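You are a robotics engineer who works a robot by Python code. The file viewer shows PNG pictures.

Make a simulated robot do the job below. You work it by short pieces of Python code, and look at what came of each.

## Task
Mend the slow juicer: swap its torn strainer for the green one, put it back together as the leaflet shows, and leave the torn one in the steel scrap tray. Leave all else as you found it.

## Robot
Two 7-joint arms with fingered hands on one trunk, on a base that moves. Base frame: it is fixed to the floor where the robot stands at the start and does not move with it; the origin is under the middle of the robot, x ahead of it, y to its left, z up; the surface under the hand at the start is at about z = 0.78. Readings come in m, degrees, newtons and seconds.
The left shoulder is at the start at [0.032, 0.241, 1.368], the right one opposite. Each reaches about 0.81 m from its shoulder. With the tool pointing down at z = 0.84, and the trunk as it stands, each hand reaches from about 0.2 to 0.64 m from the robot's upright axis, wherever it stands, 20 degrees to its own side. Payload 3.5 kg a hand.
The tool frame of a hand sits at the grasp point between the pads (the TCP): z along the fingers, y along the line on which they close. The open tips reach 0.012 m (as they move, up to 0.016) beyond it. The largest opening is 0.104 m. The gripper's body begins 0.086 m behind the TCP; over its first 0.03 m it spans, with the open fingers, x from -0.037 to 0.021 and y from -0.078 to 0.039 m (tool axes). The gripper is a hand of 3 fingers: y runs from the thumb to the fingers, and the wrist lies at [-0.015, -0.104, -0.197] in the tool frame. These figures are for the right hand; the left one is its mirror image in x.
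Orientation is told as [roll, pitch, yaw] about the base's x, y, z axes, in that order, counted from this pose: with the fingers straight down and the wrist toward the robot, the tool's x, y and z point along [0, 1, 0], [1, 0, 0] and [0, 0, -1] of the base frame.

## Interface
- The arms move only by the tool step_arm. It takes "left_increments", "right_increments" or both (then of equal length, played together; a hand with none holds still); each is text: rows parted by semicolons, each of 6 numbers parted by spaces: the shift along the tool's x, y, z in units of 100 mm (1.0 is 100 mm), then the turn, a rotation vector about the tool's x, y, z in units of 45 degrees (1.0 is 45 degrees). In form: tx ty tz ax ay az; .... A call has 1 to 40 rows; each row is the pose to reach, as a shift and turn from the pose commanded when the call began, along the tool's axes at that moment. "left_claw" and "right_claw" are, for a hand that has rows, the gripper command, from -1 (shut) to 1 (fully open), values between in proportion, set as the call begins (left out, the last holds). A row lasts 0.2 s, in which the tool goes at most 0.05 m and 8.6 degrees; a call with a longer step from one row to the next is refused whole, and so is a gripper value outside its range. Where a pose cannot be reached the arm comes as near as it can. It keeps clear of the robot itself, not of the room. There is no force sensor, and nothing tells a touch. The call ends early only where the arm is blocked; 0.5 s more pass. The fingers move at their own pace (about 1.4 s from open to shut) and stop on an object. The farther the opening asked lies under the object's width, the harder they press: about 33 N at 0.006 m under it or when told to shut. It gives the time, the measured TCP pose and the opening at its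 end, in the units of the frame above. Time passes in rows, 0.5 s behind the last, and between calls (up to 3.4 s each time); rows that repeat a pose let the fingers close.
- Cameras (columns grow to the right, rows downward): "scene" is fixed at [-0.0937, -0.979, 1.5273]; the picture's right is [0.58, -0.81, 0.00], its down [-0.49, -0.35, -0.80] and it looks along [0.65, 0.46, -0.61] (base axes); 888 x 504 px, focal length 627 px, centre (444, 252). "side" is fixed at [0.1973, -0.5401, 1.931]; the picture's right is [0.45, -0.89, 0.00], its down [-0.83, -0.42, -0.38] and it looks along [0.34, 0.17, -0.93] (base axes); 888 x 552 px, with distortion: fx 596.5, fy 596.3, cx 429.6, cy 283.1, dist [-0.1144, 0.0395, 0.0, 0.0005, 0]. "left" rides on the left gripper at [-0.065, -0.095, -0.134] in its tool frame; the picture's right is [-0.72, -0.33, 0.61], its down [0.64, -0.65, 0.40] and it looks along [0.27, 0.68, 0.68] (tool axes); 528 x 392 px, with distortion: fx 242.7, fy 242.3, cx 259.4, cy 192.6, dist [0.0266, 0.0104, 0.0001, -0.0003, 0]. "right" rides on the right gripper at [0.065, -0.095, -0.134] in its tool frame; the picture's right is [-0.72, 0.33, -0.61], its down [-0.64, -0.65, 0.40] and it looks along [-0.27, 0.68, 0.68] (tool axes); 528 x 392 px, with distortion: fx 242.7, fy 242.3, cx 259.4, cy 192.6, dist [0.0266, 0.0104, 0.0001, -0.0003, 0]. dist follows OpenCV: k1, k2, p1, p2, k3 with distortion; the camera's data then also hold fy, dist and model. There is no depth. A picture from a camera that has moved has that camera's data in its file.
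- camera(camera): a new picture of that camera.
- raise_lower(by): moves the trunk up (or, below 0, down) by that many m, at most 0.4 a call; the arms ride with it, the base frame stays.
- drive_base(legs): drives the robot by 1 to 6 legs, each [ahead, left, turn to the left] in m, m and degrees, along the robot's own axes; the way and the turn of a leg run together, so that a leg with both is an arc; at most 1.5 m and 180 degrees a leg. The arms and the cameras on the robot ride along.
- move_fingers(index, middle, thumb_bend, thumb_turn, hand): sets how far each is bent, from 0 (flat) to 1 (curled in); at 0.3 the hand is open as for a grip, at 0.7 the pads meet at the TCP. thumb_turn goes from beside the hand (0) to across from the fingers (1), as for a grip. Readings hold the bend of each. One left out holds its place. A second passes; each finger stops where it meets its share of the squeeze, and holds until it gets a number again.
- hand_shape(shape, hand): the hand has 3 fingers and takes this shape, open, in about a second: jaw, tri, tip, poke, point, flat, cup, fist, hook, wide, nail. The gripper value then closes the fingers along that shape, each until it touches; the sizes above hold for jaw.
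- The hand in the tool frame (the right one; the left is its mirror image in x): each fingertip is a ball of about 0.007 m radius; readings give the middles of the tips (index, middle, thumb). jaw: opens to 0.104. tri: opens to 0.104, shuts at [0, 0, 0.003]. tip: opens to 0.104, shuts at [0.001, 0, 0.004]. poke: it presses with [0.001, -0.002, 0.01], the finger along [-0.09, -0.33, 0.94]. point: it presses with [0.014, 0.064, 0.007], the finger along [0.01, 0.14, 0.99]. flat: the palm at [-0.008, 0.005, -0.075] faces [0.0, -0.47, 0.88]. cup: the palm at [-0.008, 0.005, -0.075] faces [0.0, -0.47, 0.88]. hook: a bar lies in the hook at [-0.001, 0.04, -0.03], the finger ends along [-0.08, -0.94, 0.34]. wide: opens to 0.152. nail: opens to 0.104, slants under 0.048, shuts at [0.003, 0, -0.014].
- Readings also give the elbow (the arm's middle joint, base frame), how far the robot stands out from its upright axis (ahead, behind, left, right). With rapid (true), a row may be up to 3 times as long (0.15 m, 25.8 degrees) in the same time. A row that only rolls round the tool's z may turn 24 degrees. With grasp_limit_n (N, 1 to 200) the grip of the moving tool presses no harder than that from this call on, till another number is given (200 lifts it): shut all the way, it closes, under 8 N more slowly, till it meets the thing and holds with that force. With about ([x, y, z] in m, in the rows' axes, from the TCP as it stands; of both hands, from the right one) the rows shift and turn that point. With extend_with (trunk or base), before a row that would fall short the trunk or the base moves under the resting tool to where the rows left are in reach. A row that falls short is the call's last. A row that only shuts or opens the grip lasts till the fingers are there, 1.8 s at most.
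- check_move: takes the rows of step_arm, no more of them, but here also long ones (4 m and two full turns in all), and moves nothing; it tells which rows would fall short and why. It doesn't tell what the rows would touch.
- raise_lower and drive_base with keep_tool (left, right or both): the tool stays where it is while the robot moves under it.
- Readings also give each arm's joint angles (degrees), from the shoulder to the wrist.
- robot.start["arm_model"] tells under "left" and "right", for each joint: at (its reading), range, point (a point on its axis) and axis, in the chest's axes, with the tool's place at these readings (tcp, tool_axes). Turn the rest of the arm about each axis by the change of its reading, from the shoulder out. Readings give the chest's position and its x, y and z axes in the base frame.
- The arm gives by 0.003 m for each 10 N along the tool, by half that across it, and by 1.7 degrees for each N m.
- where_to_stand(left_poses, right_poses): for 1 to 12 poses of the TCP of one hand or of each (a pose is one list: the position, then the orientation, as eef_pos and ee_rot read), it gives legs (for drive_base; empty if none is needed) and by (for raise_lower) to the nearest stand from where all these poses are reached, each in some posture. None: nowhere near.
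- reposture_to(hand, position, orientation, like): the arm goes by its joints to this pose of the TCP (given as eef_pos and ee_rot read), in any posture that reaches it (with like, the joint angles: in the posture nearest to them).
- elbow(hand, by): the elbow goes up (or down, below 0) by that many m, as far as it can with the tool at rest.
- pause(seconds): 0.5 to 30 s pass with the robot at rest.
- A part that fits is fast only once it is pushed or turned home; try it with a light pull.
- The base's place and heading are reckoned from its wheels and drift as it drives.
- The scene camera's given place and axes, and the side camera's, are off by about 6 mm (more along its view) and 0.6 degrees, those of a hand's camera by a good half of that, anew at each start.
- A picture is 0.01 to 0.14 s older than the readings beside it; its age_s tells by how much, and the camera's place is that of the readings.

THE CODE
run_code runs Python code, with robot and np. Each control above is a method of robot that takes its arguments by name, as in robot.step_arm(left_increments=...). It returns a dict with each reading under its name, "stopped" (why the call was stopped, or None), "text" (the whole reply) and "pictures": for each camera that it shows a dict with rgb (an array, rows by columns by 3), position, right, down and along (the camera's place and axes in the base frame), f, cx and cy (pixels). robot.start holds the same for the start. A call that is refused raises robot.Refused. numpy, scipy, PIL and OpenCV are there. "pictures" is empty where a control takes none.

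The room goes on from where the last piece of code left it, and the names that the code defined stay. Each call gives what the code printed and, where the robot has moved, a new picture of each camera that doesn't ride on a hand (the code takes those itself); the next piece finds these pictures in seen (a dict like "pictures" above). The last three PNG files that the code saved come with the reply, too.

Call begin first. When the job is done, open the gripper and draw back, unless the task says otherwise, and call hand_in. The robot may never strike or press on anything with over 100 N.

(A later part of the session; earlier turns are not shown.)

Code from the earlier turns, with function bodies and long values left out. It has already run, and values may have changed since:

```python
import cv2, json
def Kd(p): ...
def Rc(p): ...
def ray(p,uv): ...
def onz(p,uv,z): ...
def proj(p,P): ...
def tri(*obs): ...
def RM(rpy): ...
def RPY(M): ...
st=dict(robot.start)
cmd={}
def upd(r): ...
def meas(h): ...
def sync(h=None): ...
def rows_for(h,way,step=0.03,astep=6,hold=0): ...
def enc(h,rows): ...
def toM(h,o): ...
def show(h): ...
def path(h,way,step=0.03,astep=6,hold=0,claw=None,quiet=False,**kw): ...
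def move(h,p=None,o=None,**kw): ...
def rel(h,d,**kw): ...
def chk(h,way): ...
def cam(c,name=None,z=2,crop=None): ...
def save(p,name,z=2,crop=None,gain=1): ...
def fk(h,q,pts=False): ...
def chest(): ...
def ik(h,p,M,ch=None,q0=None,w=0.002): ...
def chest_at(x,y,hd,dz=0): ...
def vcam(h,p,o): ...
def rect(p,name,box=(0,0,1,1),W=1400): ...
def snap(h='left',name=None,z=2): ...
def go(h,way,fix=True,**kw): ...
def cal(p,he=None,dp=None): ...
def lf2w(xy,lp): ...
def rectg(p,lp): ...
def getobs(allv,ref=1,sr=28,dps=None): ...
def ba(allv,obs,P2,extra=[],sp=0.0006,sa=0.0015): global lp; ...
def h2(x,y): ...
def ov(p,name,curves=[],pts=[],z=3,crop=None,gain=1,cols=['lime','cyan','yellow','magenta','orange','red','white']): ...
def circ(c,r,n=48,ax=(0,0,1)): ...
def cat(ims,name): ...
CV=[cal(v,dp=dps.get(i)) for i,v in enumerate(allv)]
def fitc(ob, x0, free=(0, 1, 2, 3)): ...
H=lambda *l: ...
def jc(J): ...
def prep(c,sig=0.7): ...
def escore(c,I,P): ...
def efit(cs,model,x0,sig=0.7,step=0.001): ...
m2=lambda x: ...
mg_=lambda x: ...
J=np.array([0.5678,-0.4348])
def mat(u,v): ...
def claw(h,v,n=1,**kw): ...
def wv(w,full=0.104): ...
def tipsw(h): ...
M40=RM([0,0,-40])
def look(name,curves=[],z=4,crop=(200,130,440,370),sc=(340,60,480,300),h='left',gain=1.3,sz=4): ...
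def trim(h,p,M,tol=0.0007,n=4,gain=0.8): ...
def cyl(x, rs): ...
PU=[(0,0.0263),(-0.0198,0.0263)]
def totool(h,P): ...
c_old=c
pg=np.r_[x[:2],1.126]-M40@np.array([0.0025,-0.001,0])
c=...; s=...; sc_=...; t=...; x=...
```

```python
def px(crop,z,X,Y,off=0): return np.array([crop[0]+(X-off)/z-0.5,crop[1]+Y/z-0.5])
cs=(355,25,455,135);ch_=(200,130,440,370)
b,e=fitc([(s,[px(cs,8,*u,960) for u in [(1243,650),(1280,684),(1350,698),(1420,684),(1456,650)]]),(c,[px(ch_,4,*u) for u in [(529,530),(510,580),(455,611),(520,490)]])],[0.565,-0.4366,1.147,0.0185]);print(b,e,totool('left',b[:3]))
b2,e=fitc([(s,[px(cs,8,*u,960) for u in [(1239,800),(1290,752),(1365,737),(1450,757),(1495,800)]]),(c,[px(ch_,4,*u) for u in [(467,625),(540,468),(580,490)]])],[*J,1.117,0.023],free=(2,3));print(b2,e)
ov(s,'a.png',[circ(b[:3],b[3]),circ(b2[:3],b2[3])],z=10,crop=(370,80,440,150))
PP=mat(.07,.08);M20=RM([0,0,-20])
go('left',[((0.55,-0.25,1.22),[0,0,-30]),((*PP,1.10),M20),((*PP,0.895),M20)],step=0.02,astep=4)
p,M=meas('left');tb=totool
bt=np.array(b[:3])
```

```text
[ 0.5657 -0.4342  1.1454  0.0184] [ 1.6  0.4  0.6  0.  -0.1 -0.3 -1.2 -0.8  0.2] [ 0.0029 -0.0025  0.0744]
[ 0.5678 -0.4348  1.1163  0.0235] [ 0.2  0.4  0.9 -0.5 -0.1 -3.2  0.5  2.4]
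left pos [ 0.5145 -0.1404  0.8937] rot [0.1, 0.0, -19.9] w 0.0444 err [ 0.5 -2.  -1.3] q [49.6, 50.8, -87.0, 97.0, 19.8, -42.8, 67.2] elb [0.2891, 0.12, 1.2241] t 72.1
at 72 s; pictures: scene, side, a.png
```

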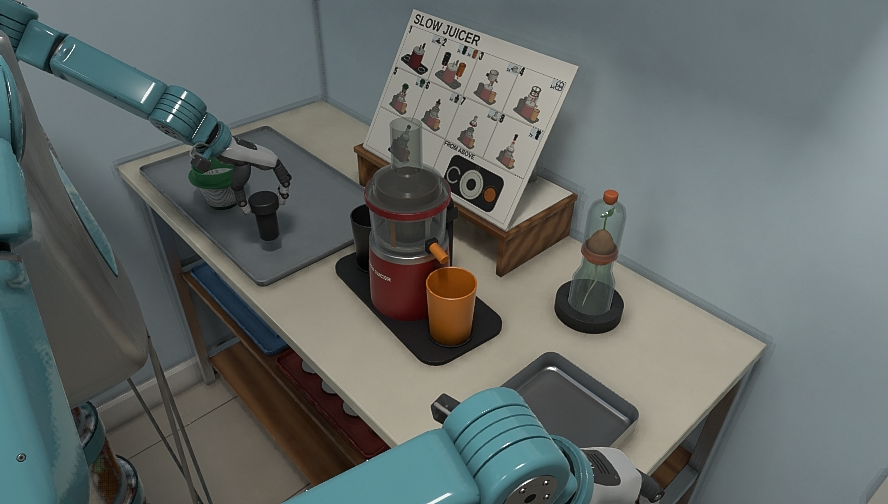

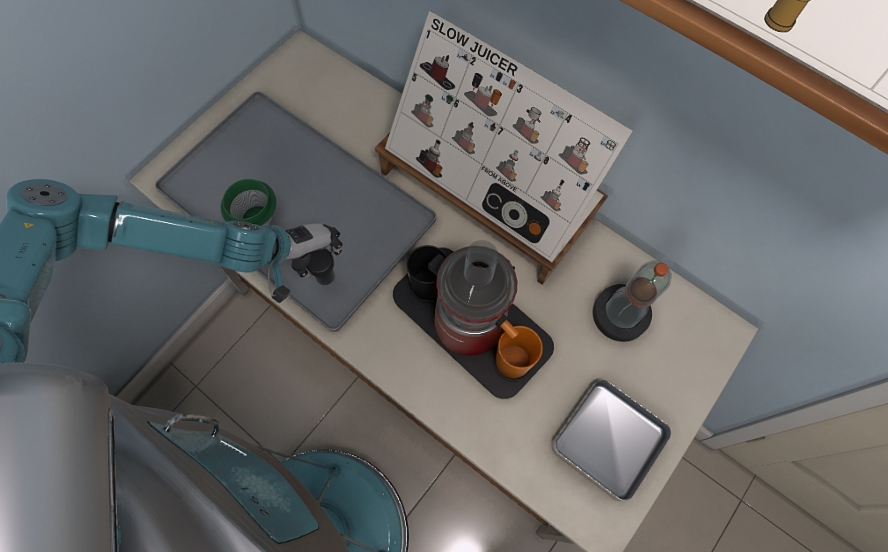

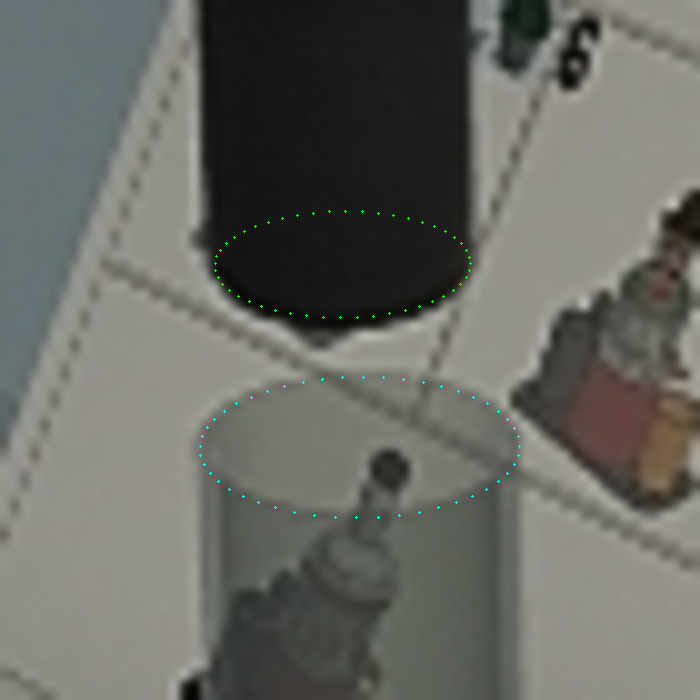

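```python
def gray(v): return cv2.GaussianBlur(cv2.cvtColor(v['rgb'],cv2.COLOR_RGB2GRAY).astype(np.float32),(0,0),0.8)
def shift(a,b,box,sr=8):
    x0,y0,x1,y1=box;T=gray(a)[y0:y1,x0:x1];W=gray(b)[y0-sr:y1+sr,x0-sr:x1+sr]
    c=cv2.matchTemplate(W,T,cv2.TM_CCOEFF_NORMED);_,mx,_,(i,j)=cv2.minMaxLoc(c)
    if not(0<i<2*sr and 0<j<2*sr): return np.array([i-sr,j-sr,mx])
    di=0.5*(c[j,i-1]-c[j,i+1])/(c[j,i-1]-2*c[j,i]+c[j,i+1]);dj=0.5*(c[j-1,i]-c[j+1,i])/(c[j-1,i]-2*c[j,i]+c[j+1,i])
    return np.round([i-sr+di,j-sr+dj,mx],2)
go('left',((*PP,0.866),M20),step=0.008,fix=False)
v0=snap('left');save(v0,'a.png',4,(200,130,440,370),1.3)
z0=meas('left')[0][2];sync('left')
for i in range(4):
    rel('left',[0,0,-0.002],quiet=True,hold=1);v=snap('left')
    print(round(cmd['left'][0][2],4),st['left_eef_pos'],st['left_ee_rot'],st['left_width'],shift(v0,v,(270,205,300,250)),shift(v0,v,(305,245,338,285)))
save(v,'b.png',4,(200,130,440,370),1.3)
```

```text
left pos [ 0.5154 -0.1382  0.8663] rot [-0.3, 0.3, -19.8] w 0.0444 err [1.4 0.2 0.3] q [47.8, 48.3, -88.2, 91.1, 17.6, -38.6, 68.9] elb [0.2927, 0.1077, 1.2142] t 73.3
0.8643 [0.5142, -0.1385, 0.8647] [-0.3, 0.2, -19.9] 0.0444 [ 0.01 -0.01  1.  ] [-0.09 -0.35  1.  ]
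0.8623 [0.5155, -0.1379, 0.8624] [-0.3, 0.2, -19.9] 0.0444 [0.01 0.01 1.  ] [-0.07 -0.71  0.99]
0.8603 [0.5145, -0.1385, 0.8617] [-0.3, 0.2, -19.9] 0.0444 [ 0.02 -0.02  1.  ] [-0.25 -1.08  0.99]
0.8583 [0.5149, -0.1381, 0.8587] [-0.3, 0.2, -19.9] 0.0443 [ 0.18 -0.4   1.  ] [-0.24 -1.65  0.98]
at 75 s; pictures: scene, side, a.png, b.png
```

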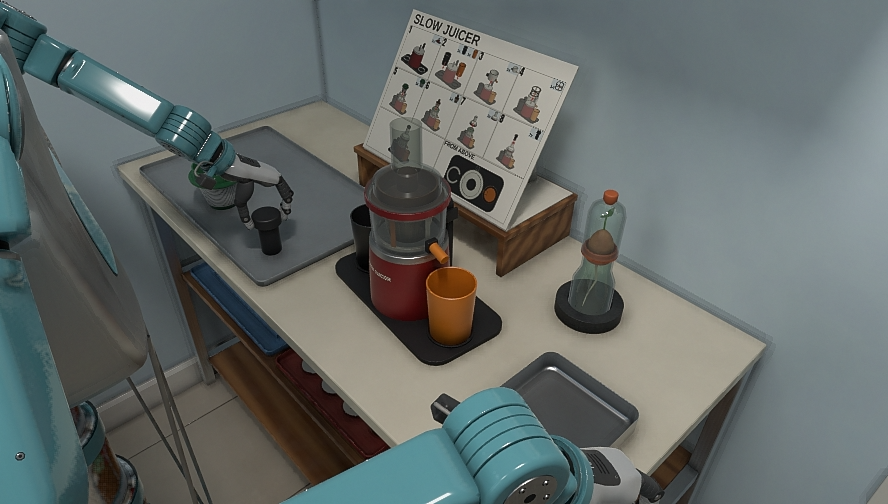

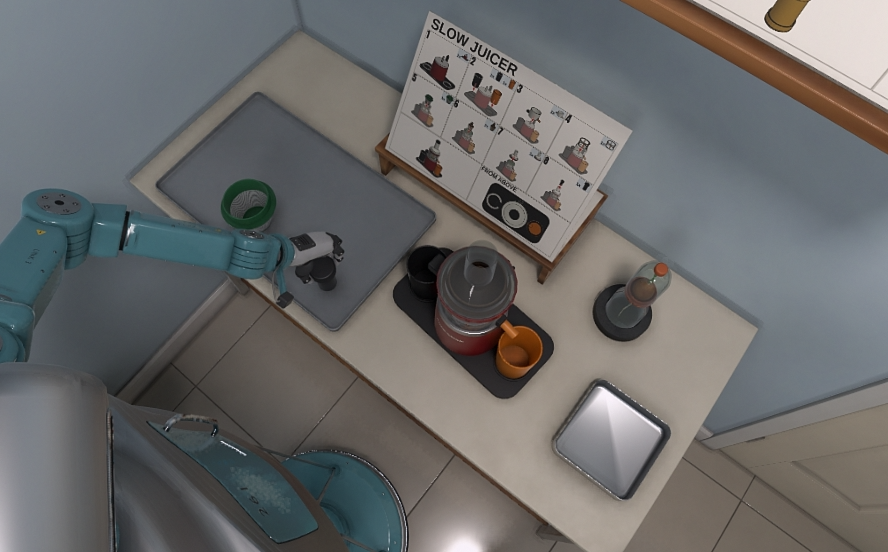

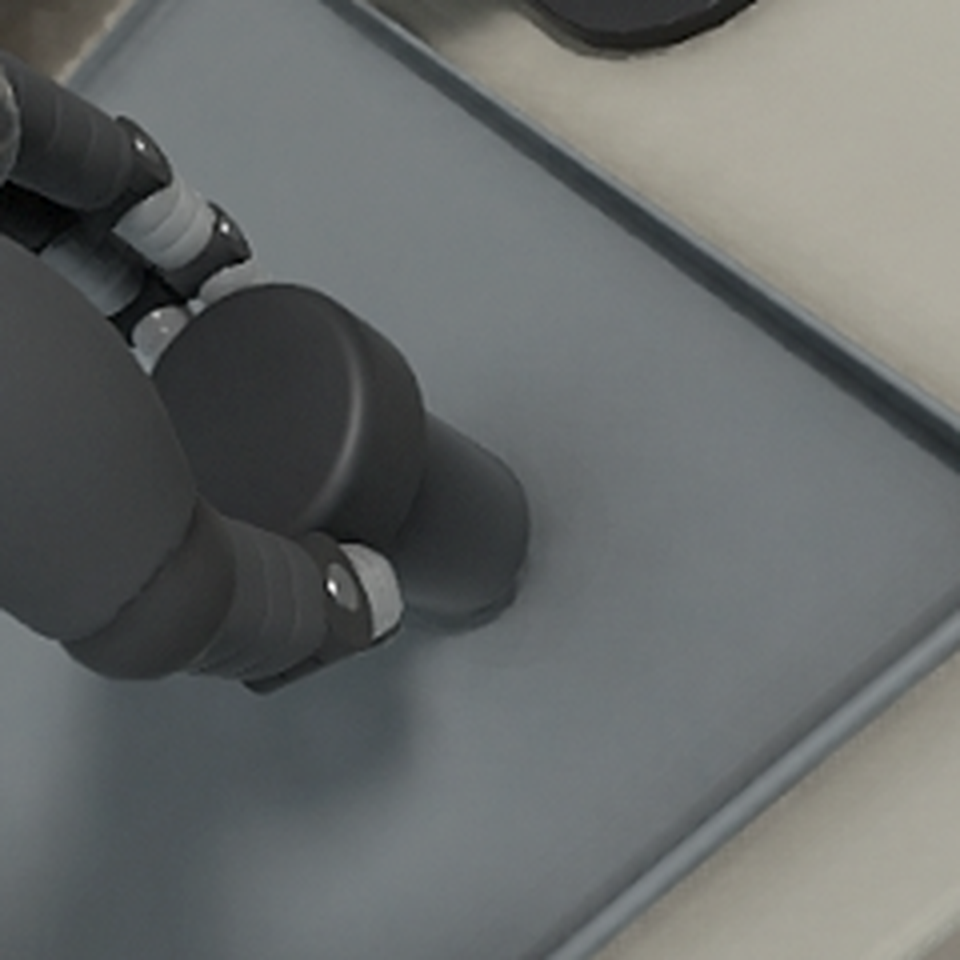

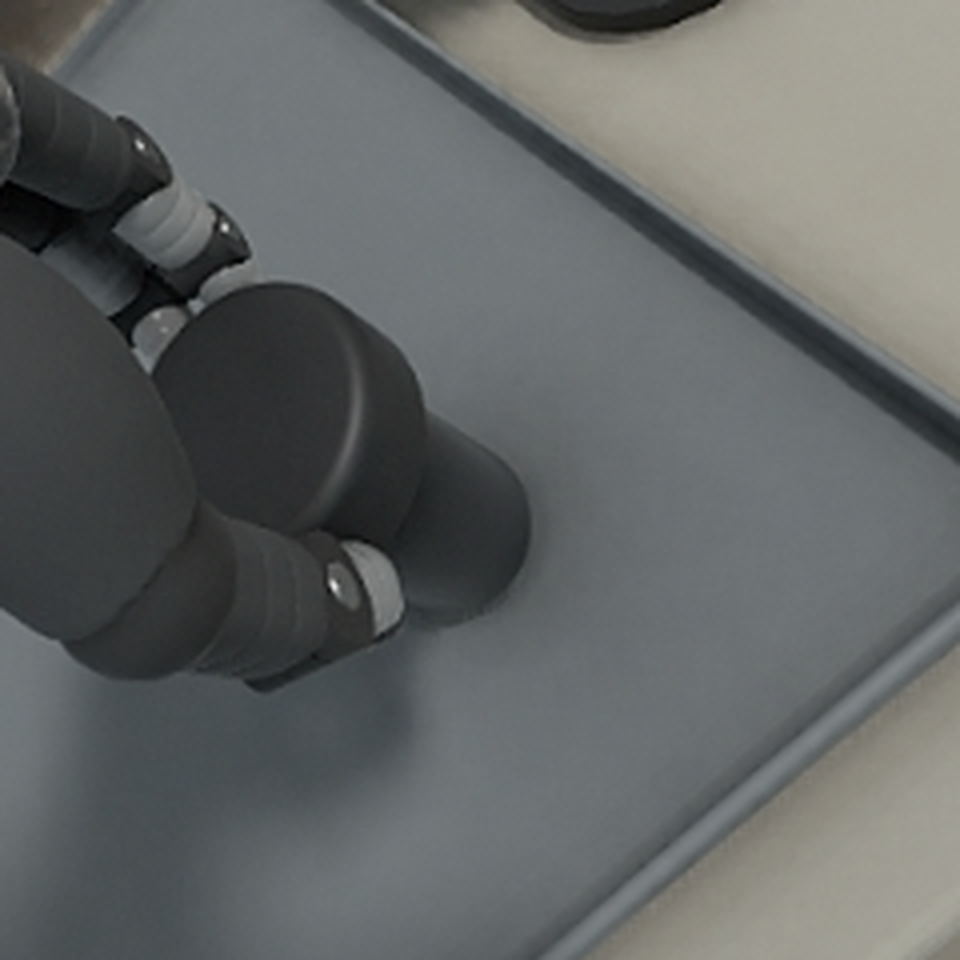

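```python
P_pushpark=meas('left')
claw('left',wv(0.056),3)
v1=snap('left');print(shift(v,v1,(270,205,300,250)))
claw('left',wv(0.072),3)
v1=snap('left');print(shift(v,v1,(270,205,300,250)));save(v1,'a.png',4,(200,130,440,370),1.3)
```

```text
left w 0.0563 bend [0.49, 0.48, 0.48, 1.0] tips [[-0.0066, 0.035, 0.0047], [0.0108, 0.035, 0.0039], [0.0001, -0.0371, 0.0021]] pos [0.5149, -0.1382, 0.859] [-0.3, 0.2, -19.9] None
[0.97 1.28 1.  ]
left w 0.0719 bend [0.43, 0.43, 0.42, 0.99] tips [[-0.0056, 0.043, 0.0037], [0.0114, 0.0426, 0.0033], [0.0001, -0.0439, 0.0029]] pos [0.5148, -0.1383, 0.859] [-0.3, 0.2, -19.9] None
[0.89 1.25 1.  ]
at 78 s; pictures: scene, side, a.png
```

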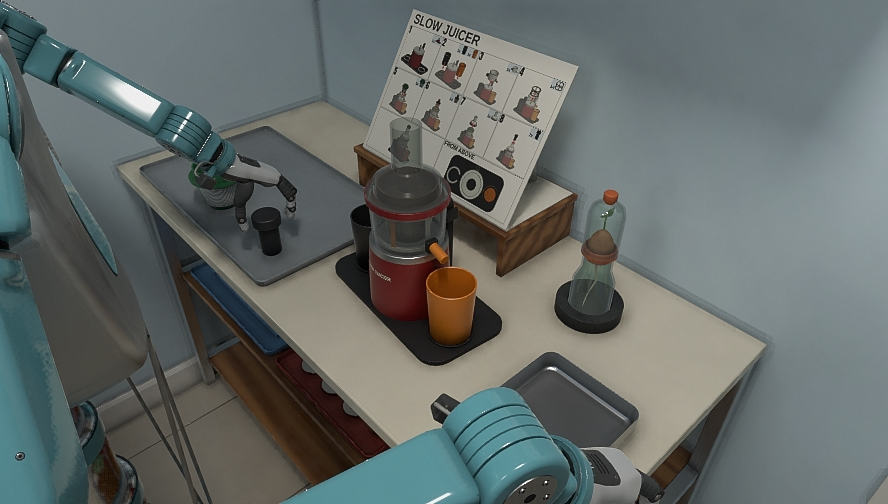

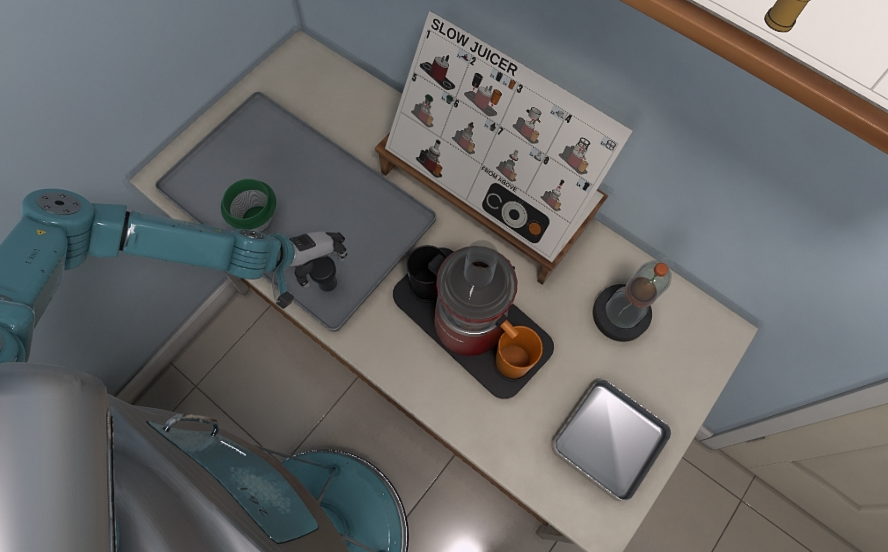

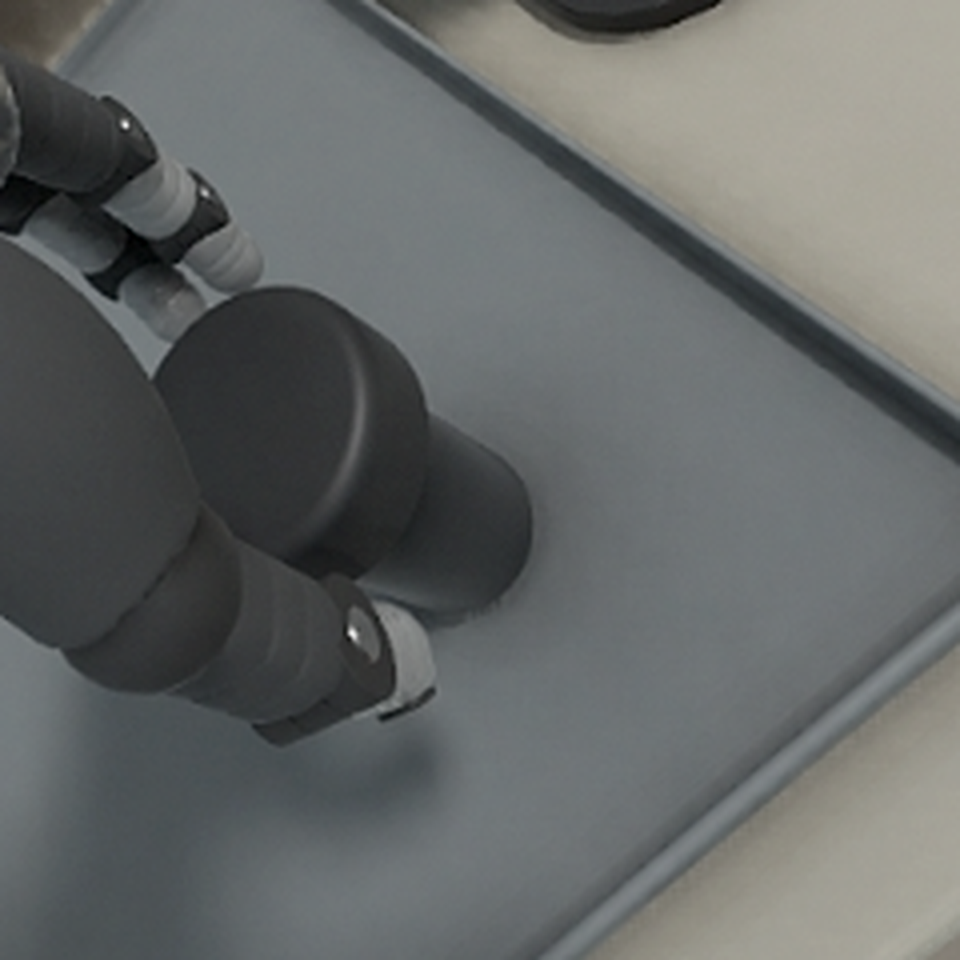

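```python
V_pushpark=v1
sync('left');rel('left',[0,0,0.06],step=0.015)
go('left',[((*PP,1.12),M20),((0.55,-0.28,1.17),[0,0,-32]),((*J,1.17),M40)],fix=False)
OFF=np.array([0.0025,-0.002,0])
pg=np.r_[J,1.094]-M40@OFF
go('left',(np.r_[pg[:2],1.14],M40),step=0.015)
go('left',(pg,M40),step=0.012,fix=False);trim('left',pg,M40,tol=0.001,n=2)
LID=[(0,0.0685),(-0.0122,0.0685),(0.111,0.0235)]
c,s=look('a.png',cyl([*J,1.0054,0,0],LID),sc=(340,70,480,260),sz=5)
V_lid0=c;S_lid0=s
```

```text
left pos [ 0.5151 -0.1375  0.9193] rot [-0.3, 0.2, -19.9] w 0.0719 err [0.3 0.8 0.3] q [51.9, 53.2, -86.7, 100.8, 23.4, -44.6, 65.4] elb [0.2904, 0.1298, 1.241] t 79.3
left pos [ 0.5648 -0.4355  1.1706] rot [0.1, 0.3, -40.0] w 0.072 err [-3.  -0.7  0.6] q [85.7, 9.6, -80.1, 74.4, 59.8, -66.9, 37.8] elb [0.3938, -0.1007, 1.3394] t 83.6
left pos [ 0.5679 -0.4362  1.1398] rot [-0.5, 0.3, -40.0] w 0.072 err [ 0.2  1.8 -0.2] q [82.5, 9.1, -80.8, 72.4, 57.7, -63.8, 37.3] elb [0.3935, -0.0979, 1.3243] t 85.6
left pos [ 0.5686 -0.4385  1.095 ] rot [0.1, 0.2, -39.9] w 0.072 err [ 0.9 -0.5  1. ] q [78.6, 8.4, -83.9, 70.4, 54.2, -59.1, 38.6] elb [0.3858, -0.1024, 1.3031] t 86.9
  trim [-0.6  0.4 -0.4] [0.1, -0.3, -40.0]
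  trim [-0.6  0.5 -0.5] [0.1, -0.3, -40.0]
at 88 s; pictures: scene, side, a.png
```

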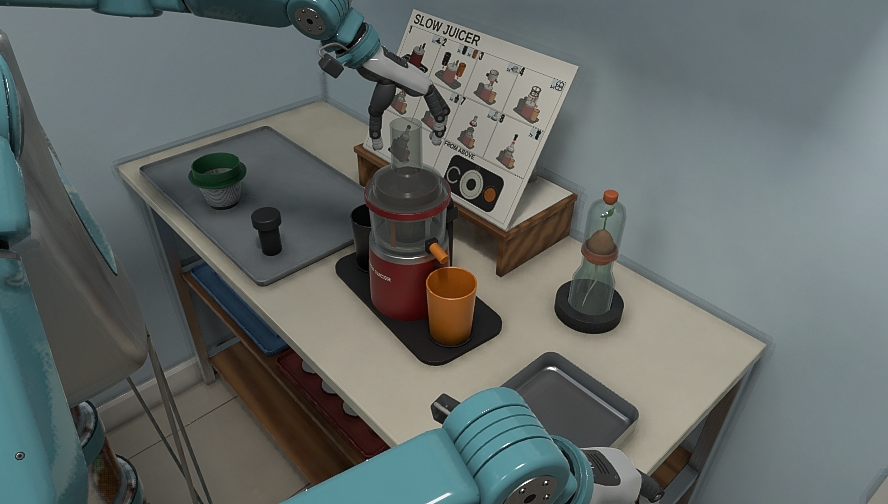

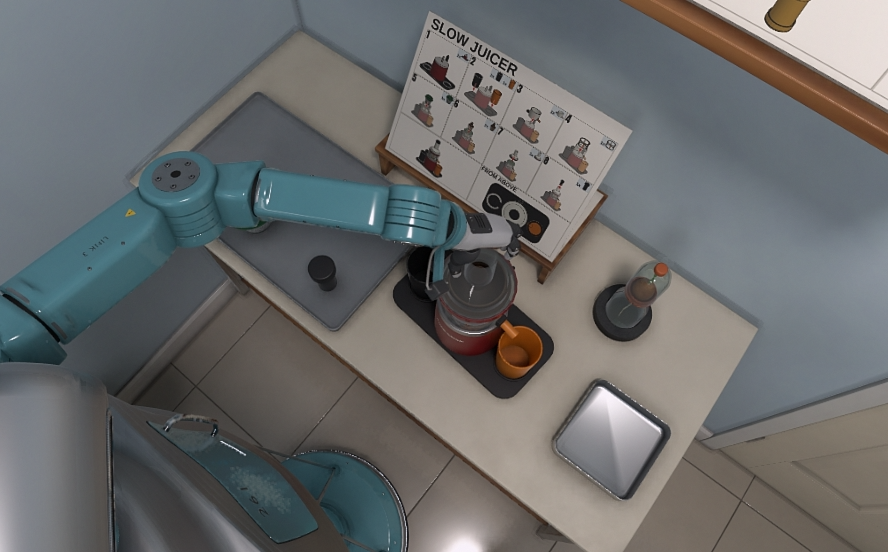

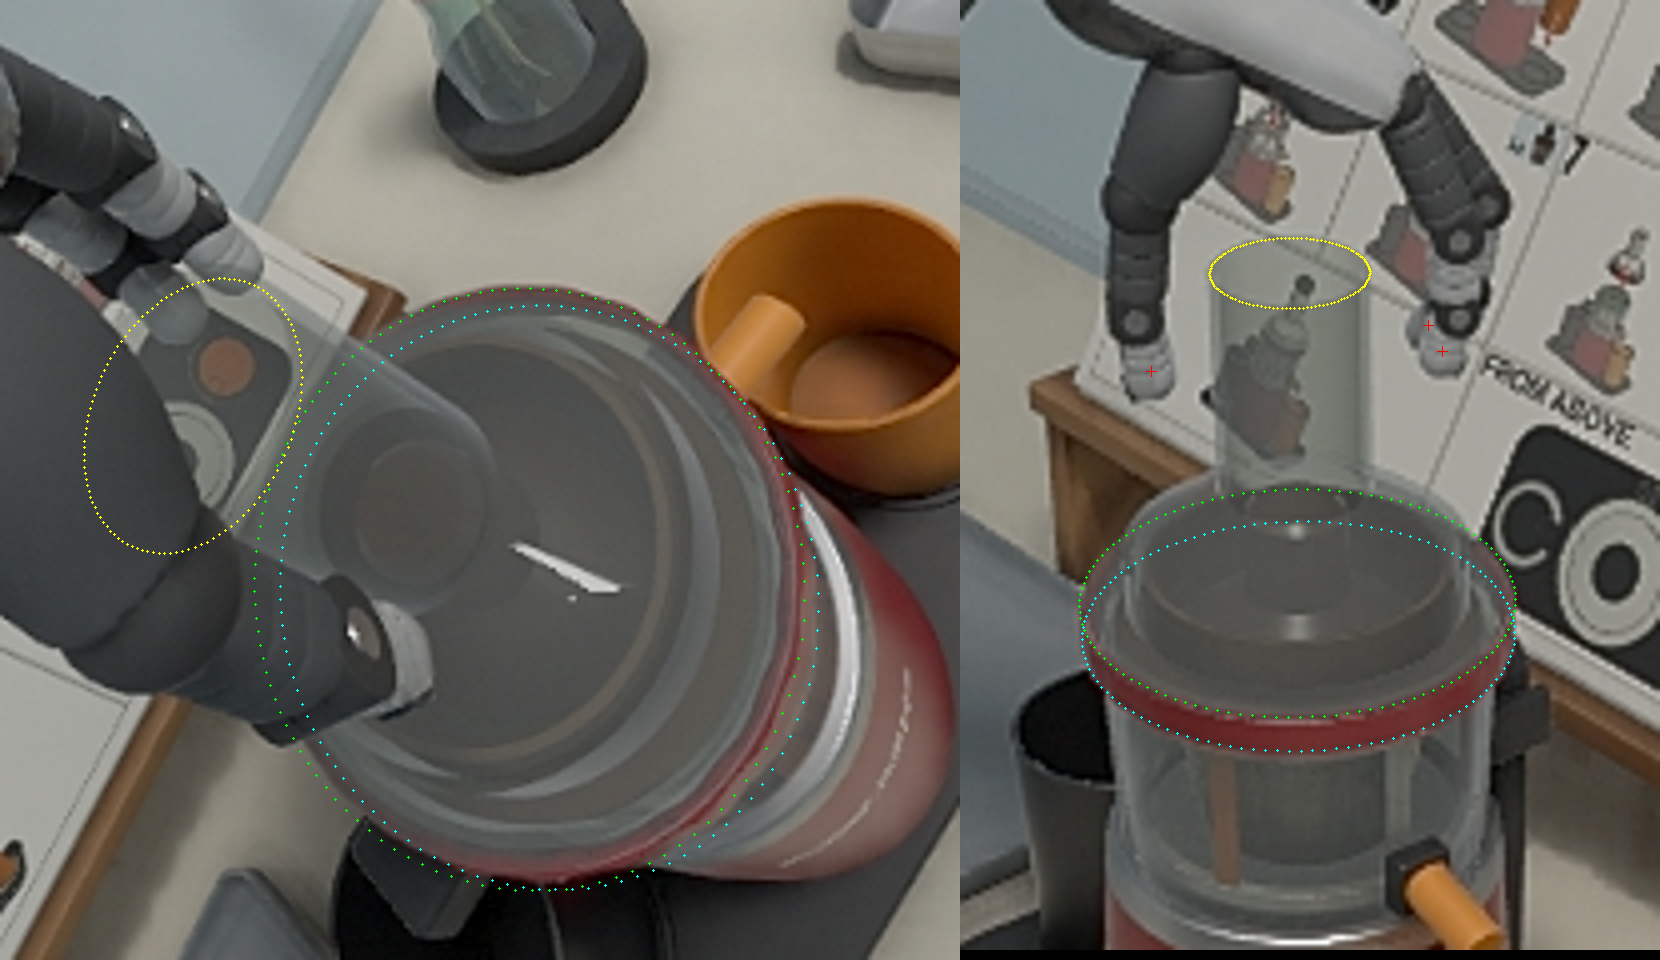

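```python
claw('left',-1,8,grasp_limit_n=16)
sync('left');P_lid=meas('left');V_lid1=snap('left')
rel('left',[0,0,0.008],step=0.002,hold=1)
print(st['left_width'],st['left_fingertips'])
c,s=look('a.png',cyl([*J,1.0054+0.008,0,0],LID),sc=(340,70,480,300),sz=5)
print('lid in hand',shift(V_lid1,c,(370,200,400,260)),'spout in scene',shift(S_lid0,s,(422,236,452,266)),'ring',shift(S_lid0,s,(370,205,420,225)))
```

```text
left w 0.0387 bend [0.56, 0.56, 0.55, 1.0] tips [[-0.0058, 0.0256, 0.0043], [0.0114, 0.0256, 0.0042], [-0.0004, -0.0309, 0.0027]] pos [0.5688, -0.4384, 1.0936] [0.1, 0.0, -40.0] None
left pos [ 0.5699 -0.4385  1.0986] rot [0.1, 0.2, -39.8] w 0.0386 err [ 1.1 -0.1 -3. ] q [78.9, 8.2, -83.6, 70.4, 54.4, -59.6, 38.5] elb [0.388, -0.1041, 1.2989] t 92.4
0.0386 [[-0.0071, 0.0251, 0.0047], [0.0114, 0.0256, 0.0042], [-0.0002, -0.0307, 0.0032]]
lid in hand [0.73 1.84 0.94] spout in scene [-0.76 -1.55  0.93] ring [-0.49 -2.66  0.94]
at 92 s; pictures: scene, side, a.png
```

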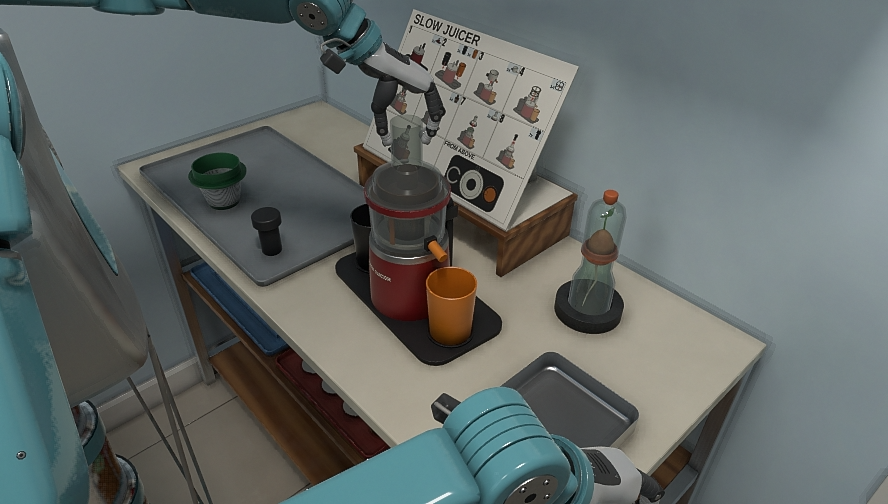

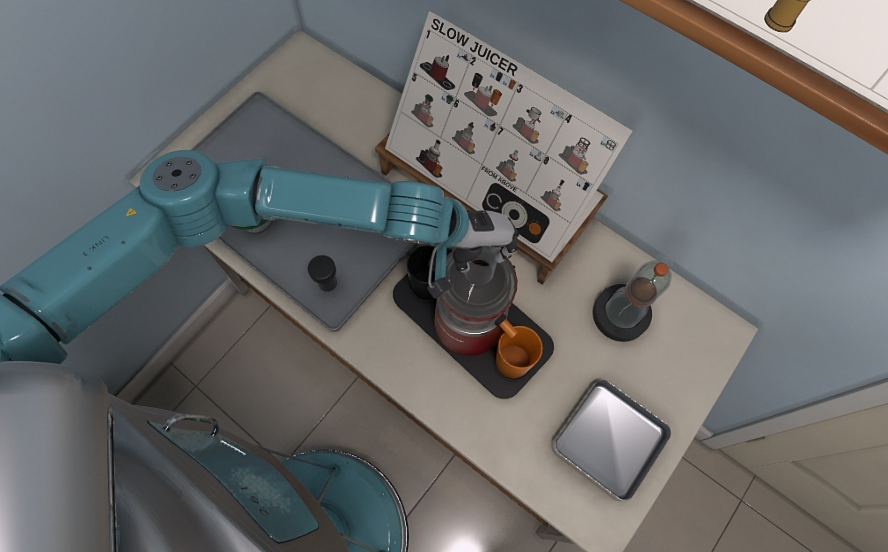

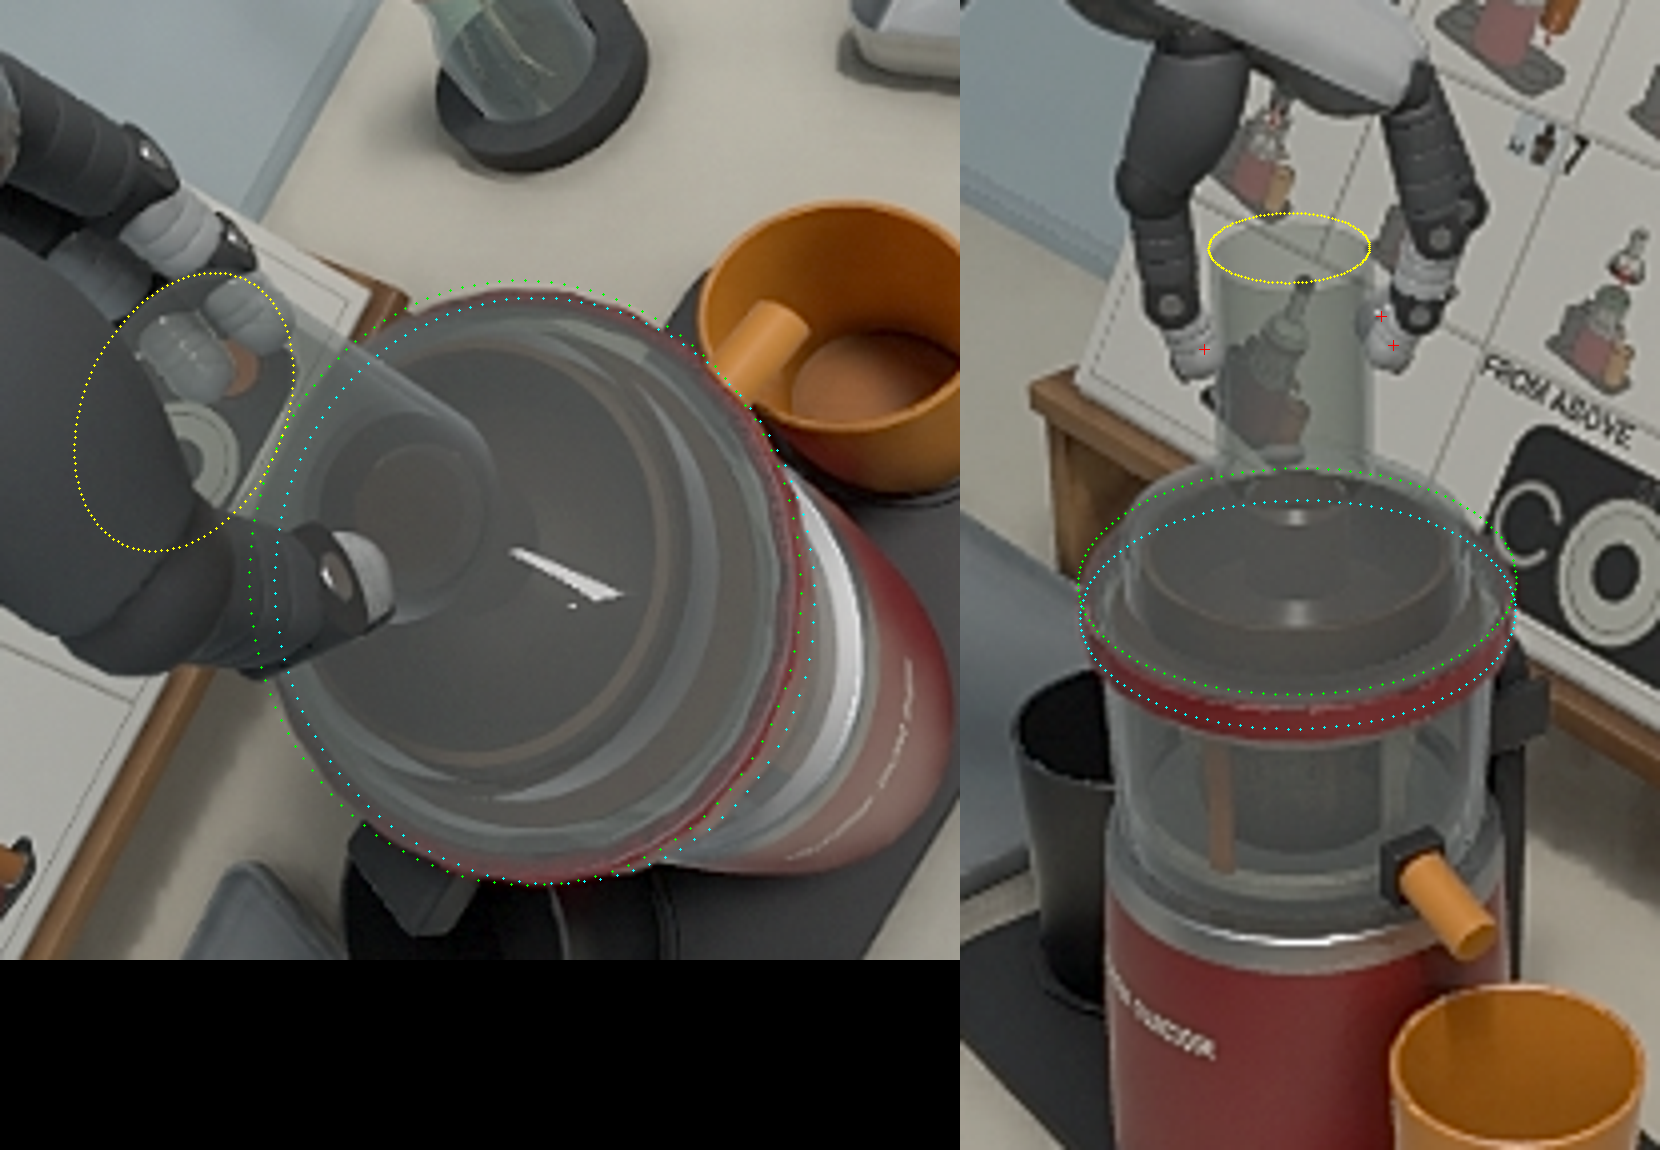

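```python
rel('left',[0,0,-0.008],step=0.002,hold=1)
c,s=look('a.png',[],sc=(340,150,480,300),sz=7)
print('lid in hand',shift(V_lid1,c,(370,200,400,260)),'spout in scene',shift(S_lid0,s,(422,236,452,266)),'ring',shift(S_lid0,s,(370,205,420,225)))
cat([ov(CV[3],None,[],z=6,crop=(290,70,450,240),gain=1.5)],'b.png')
cat([ov(CV[2],None,[],z=7,crop=(355,50,528,235),gain=1.5)],'c.png')
```

```text
left pos [ 0.5691 -0.4386  1.0934] rot [0.1, 0.1, -39.9] w 0.0392 err [ 0.3 -0.2 -0.2] q [78.3, 8.2, -83.7, 70.1, 53.9, -58.9, 38.3] elb [0.3879, -0.1056, 1.3014] t 93.9
lid in hand [0.38 0.59 0.95] spout in scene [-0.4  -0.08  0.98] ring [ 0.01 -0.68  0.97]
at 94 s; pictures: scene, side, a.png, b.png, c.png
```

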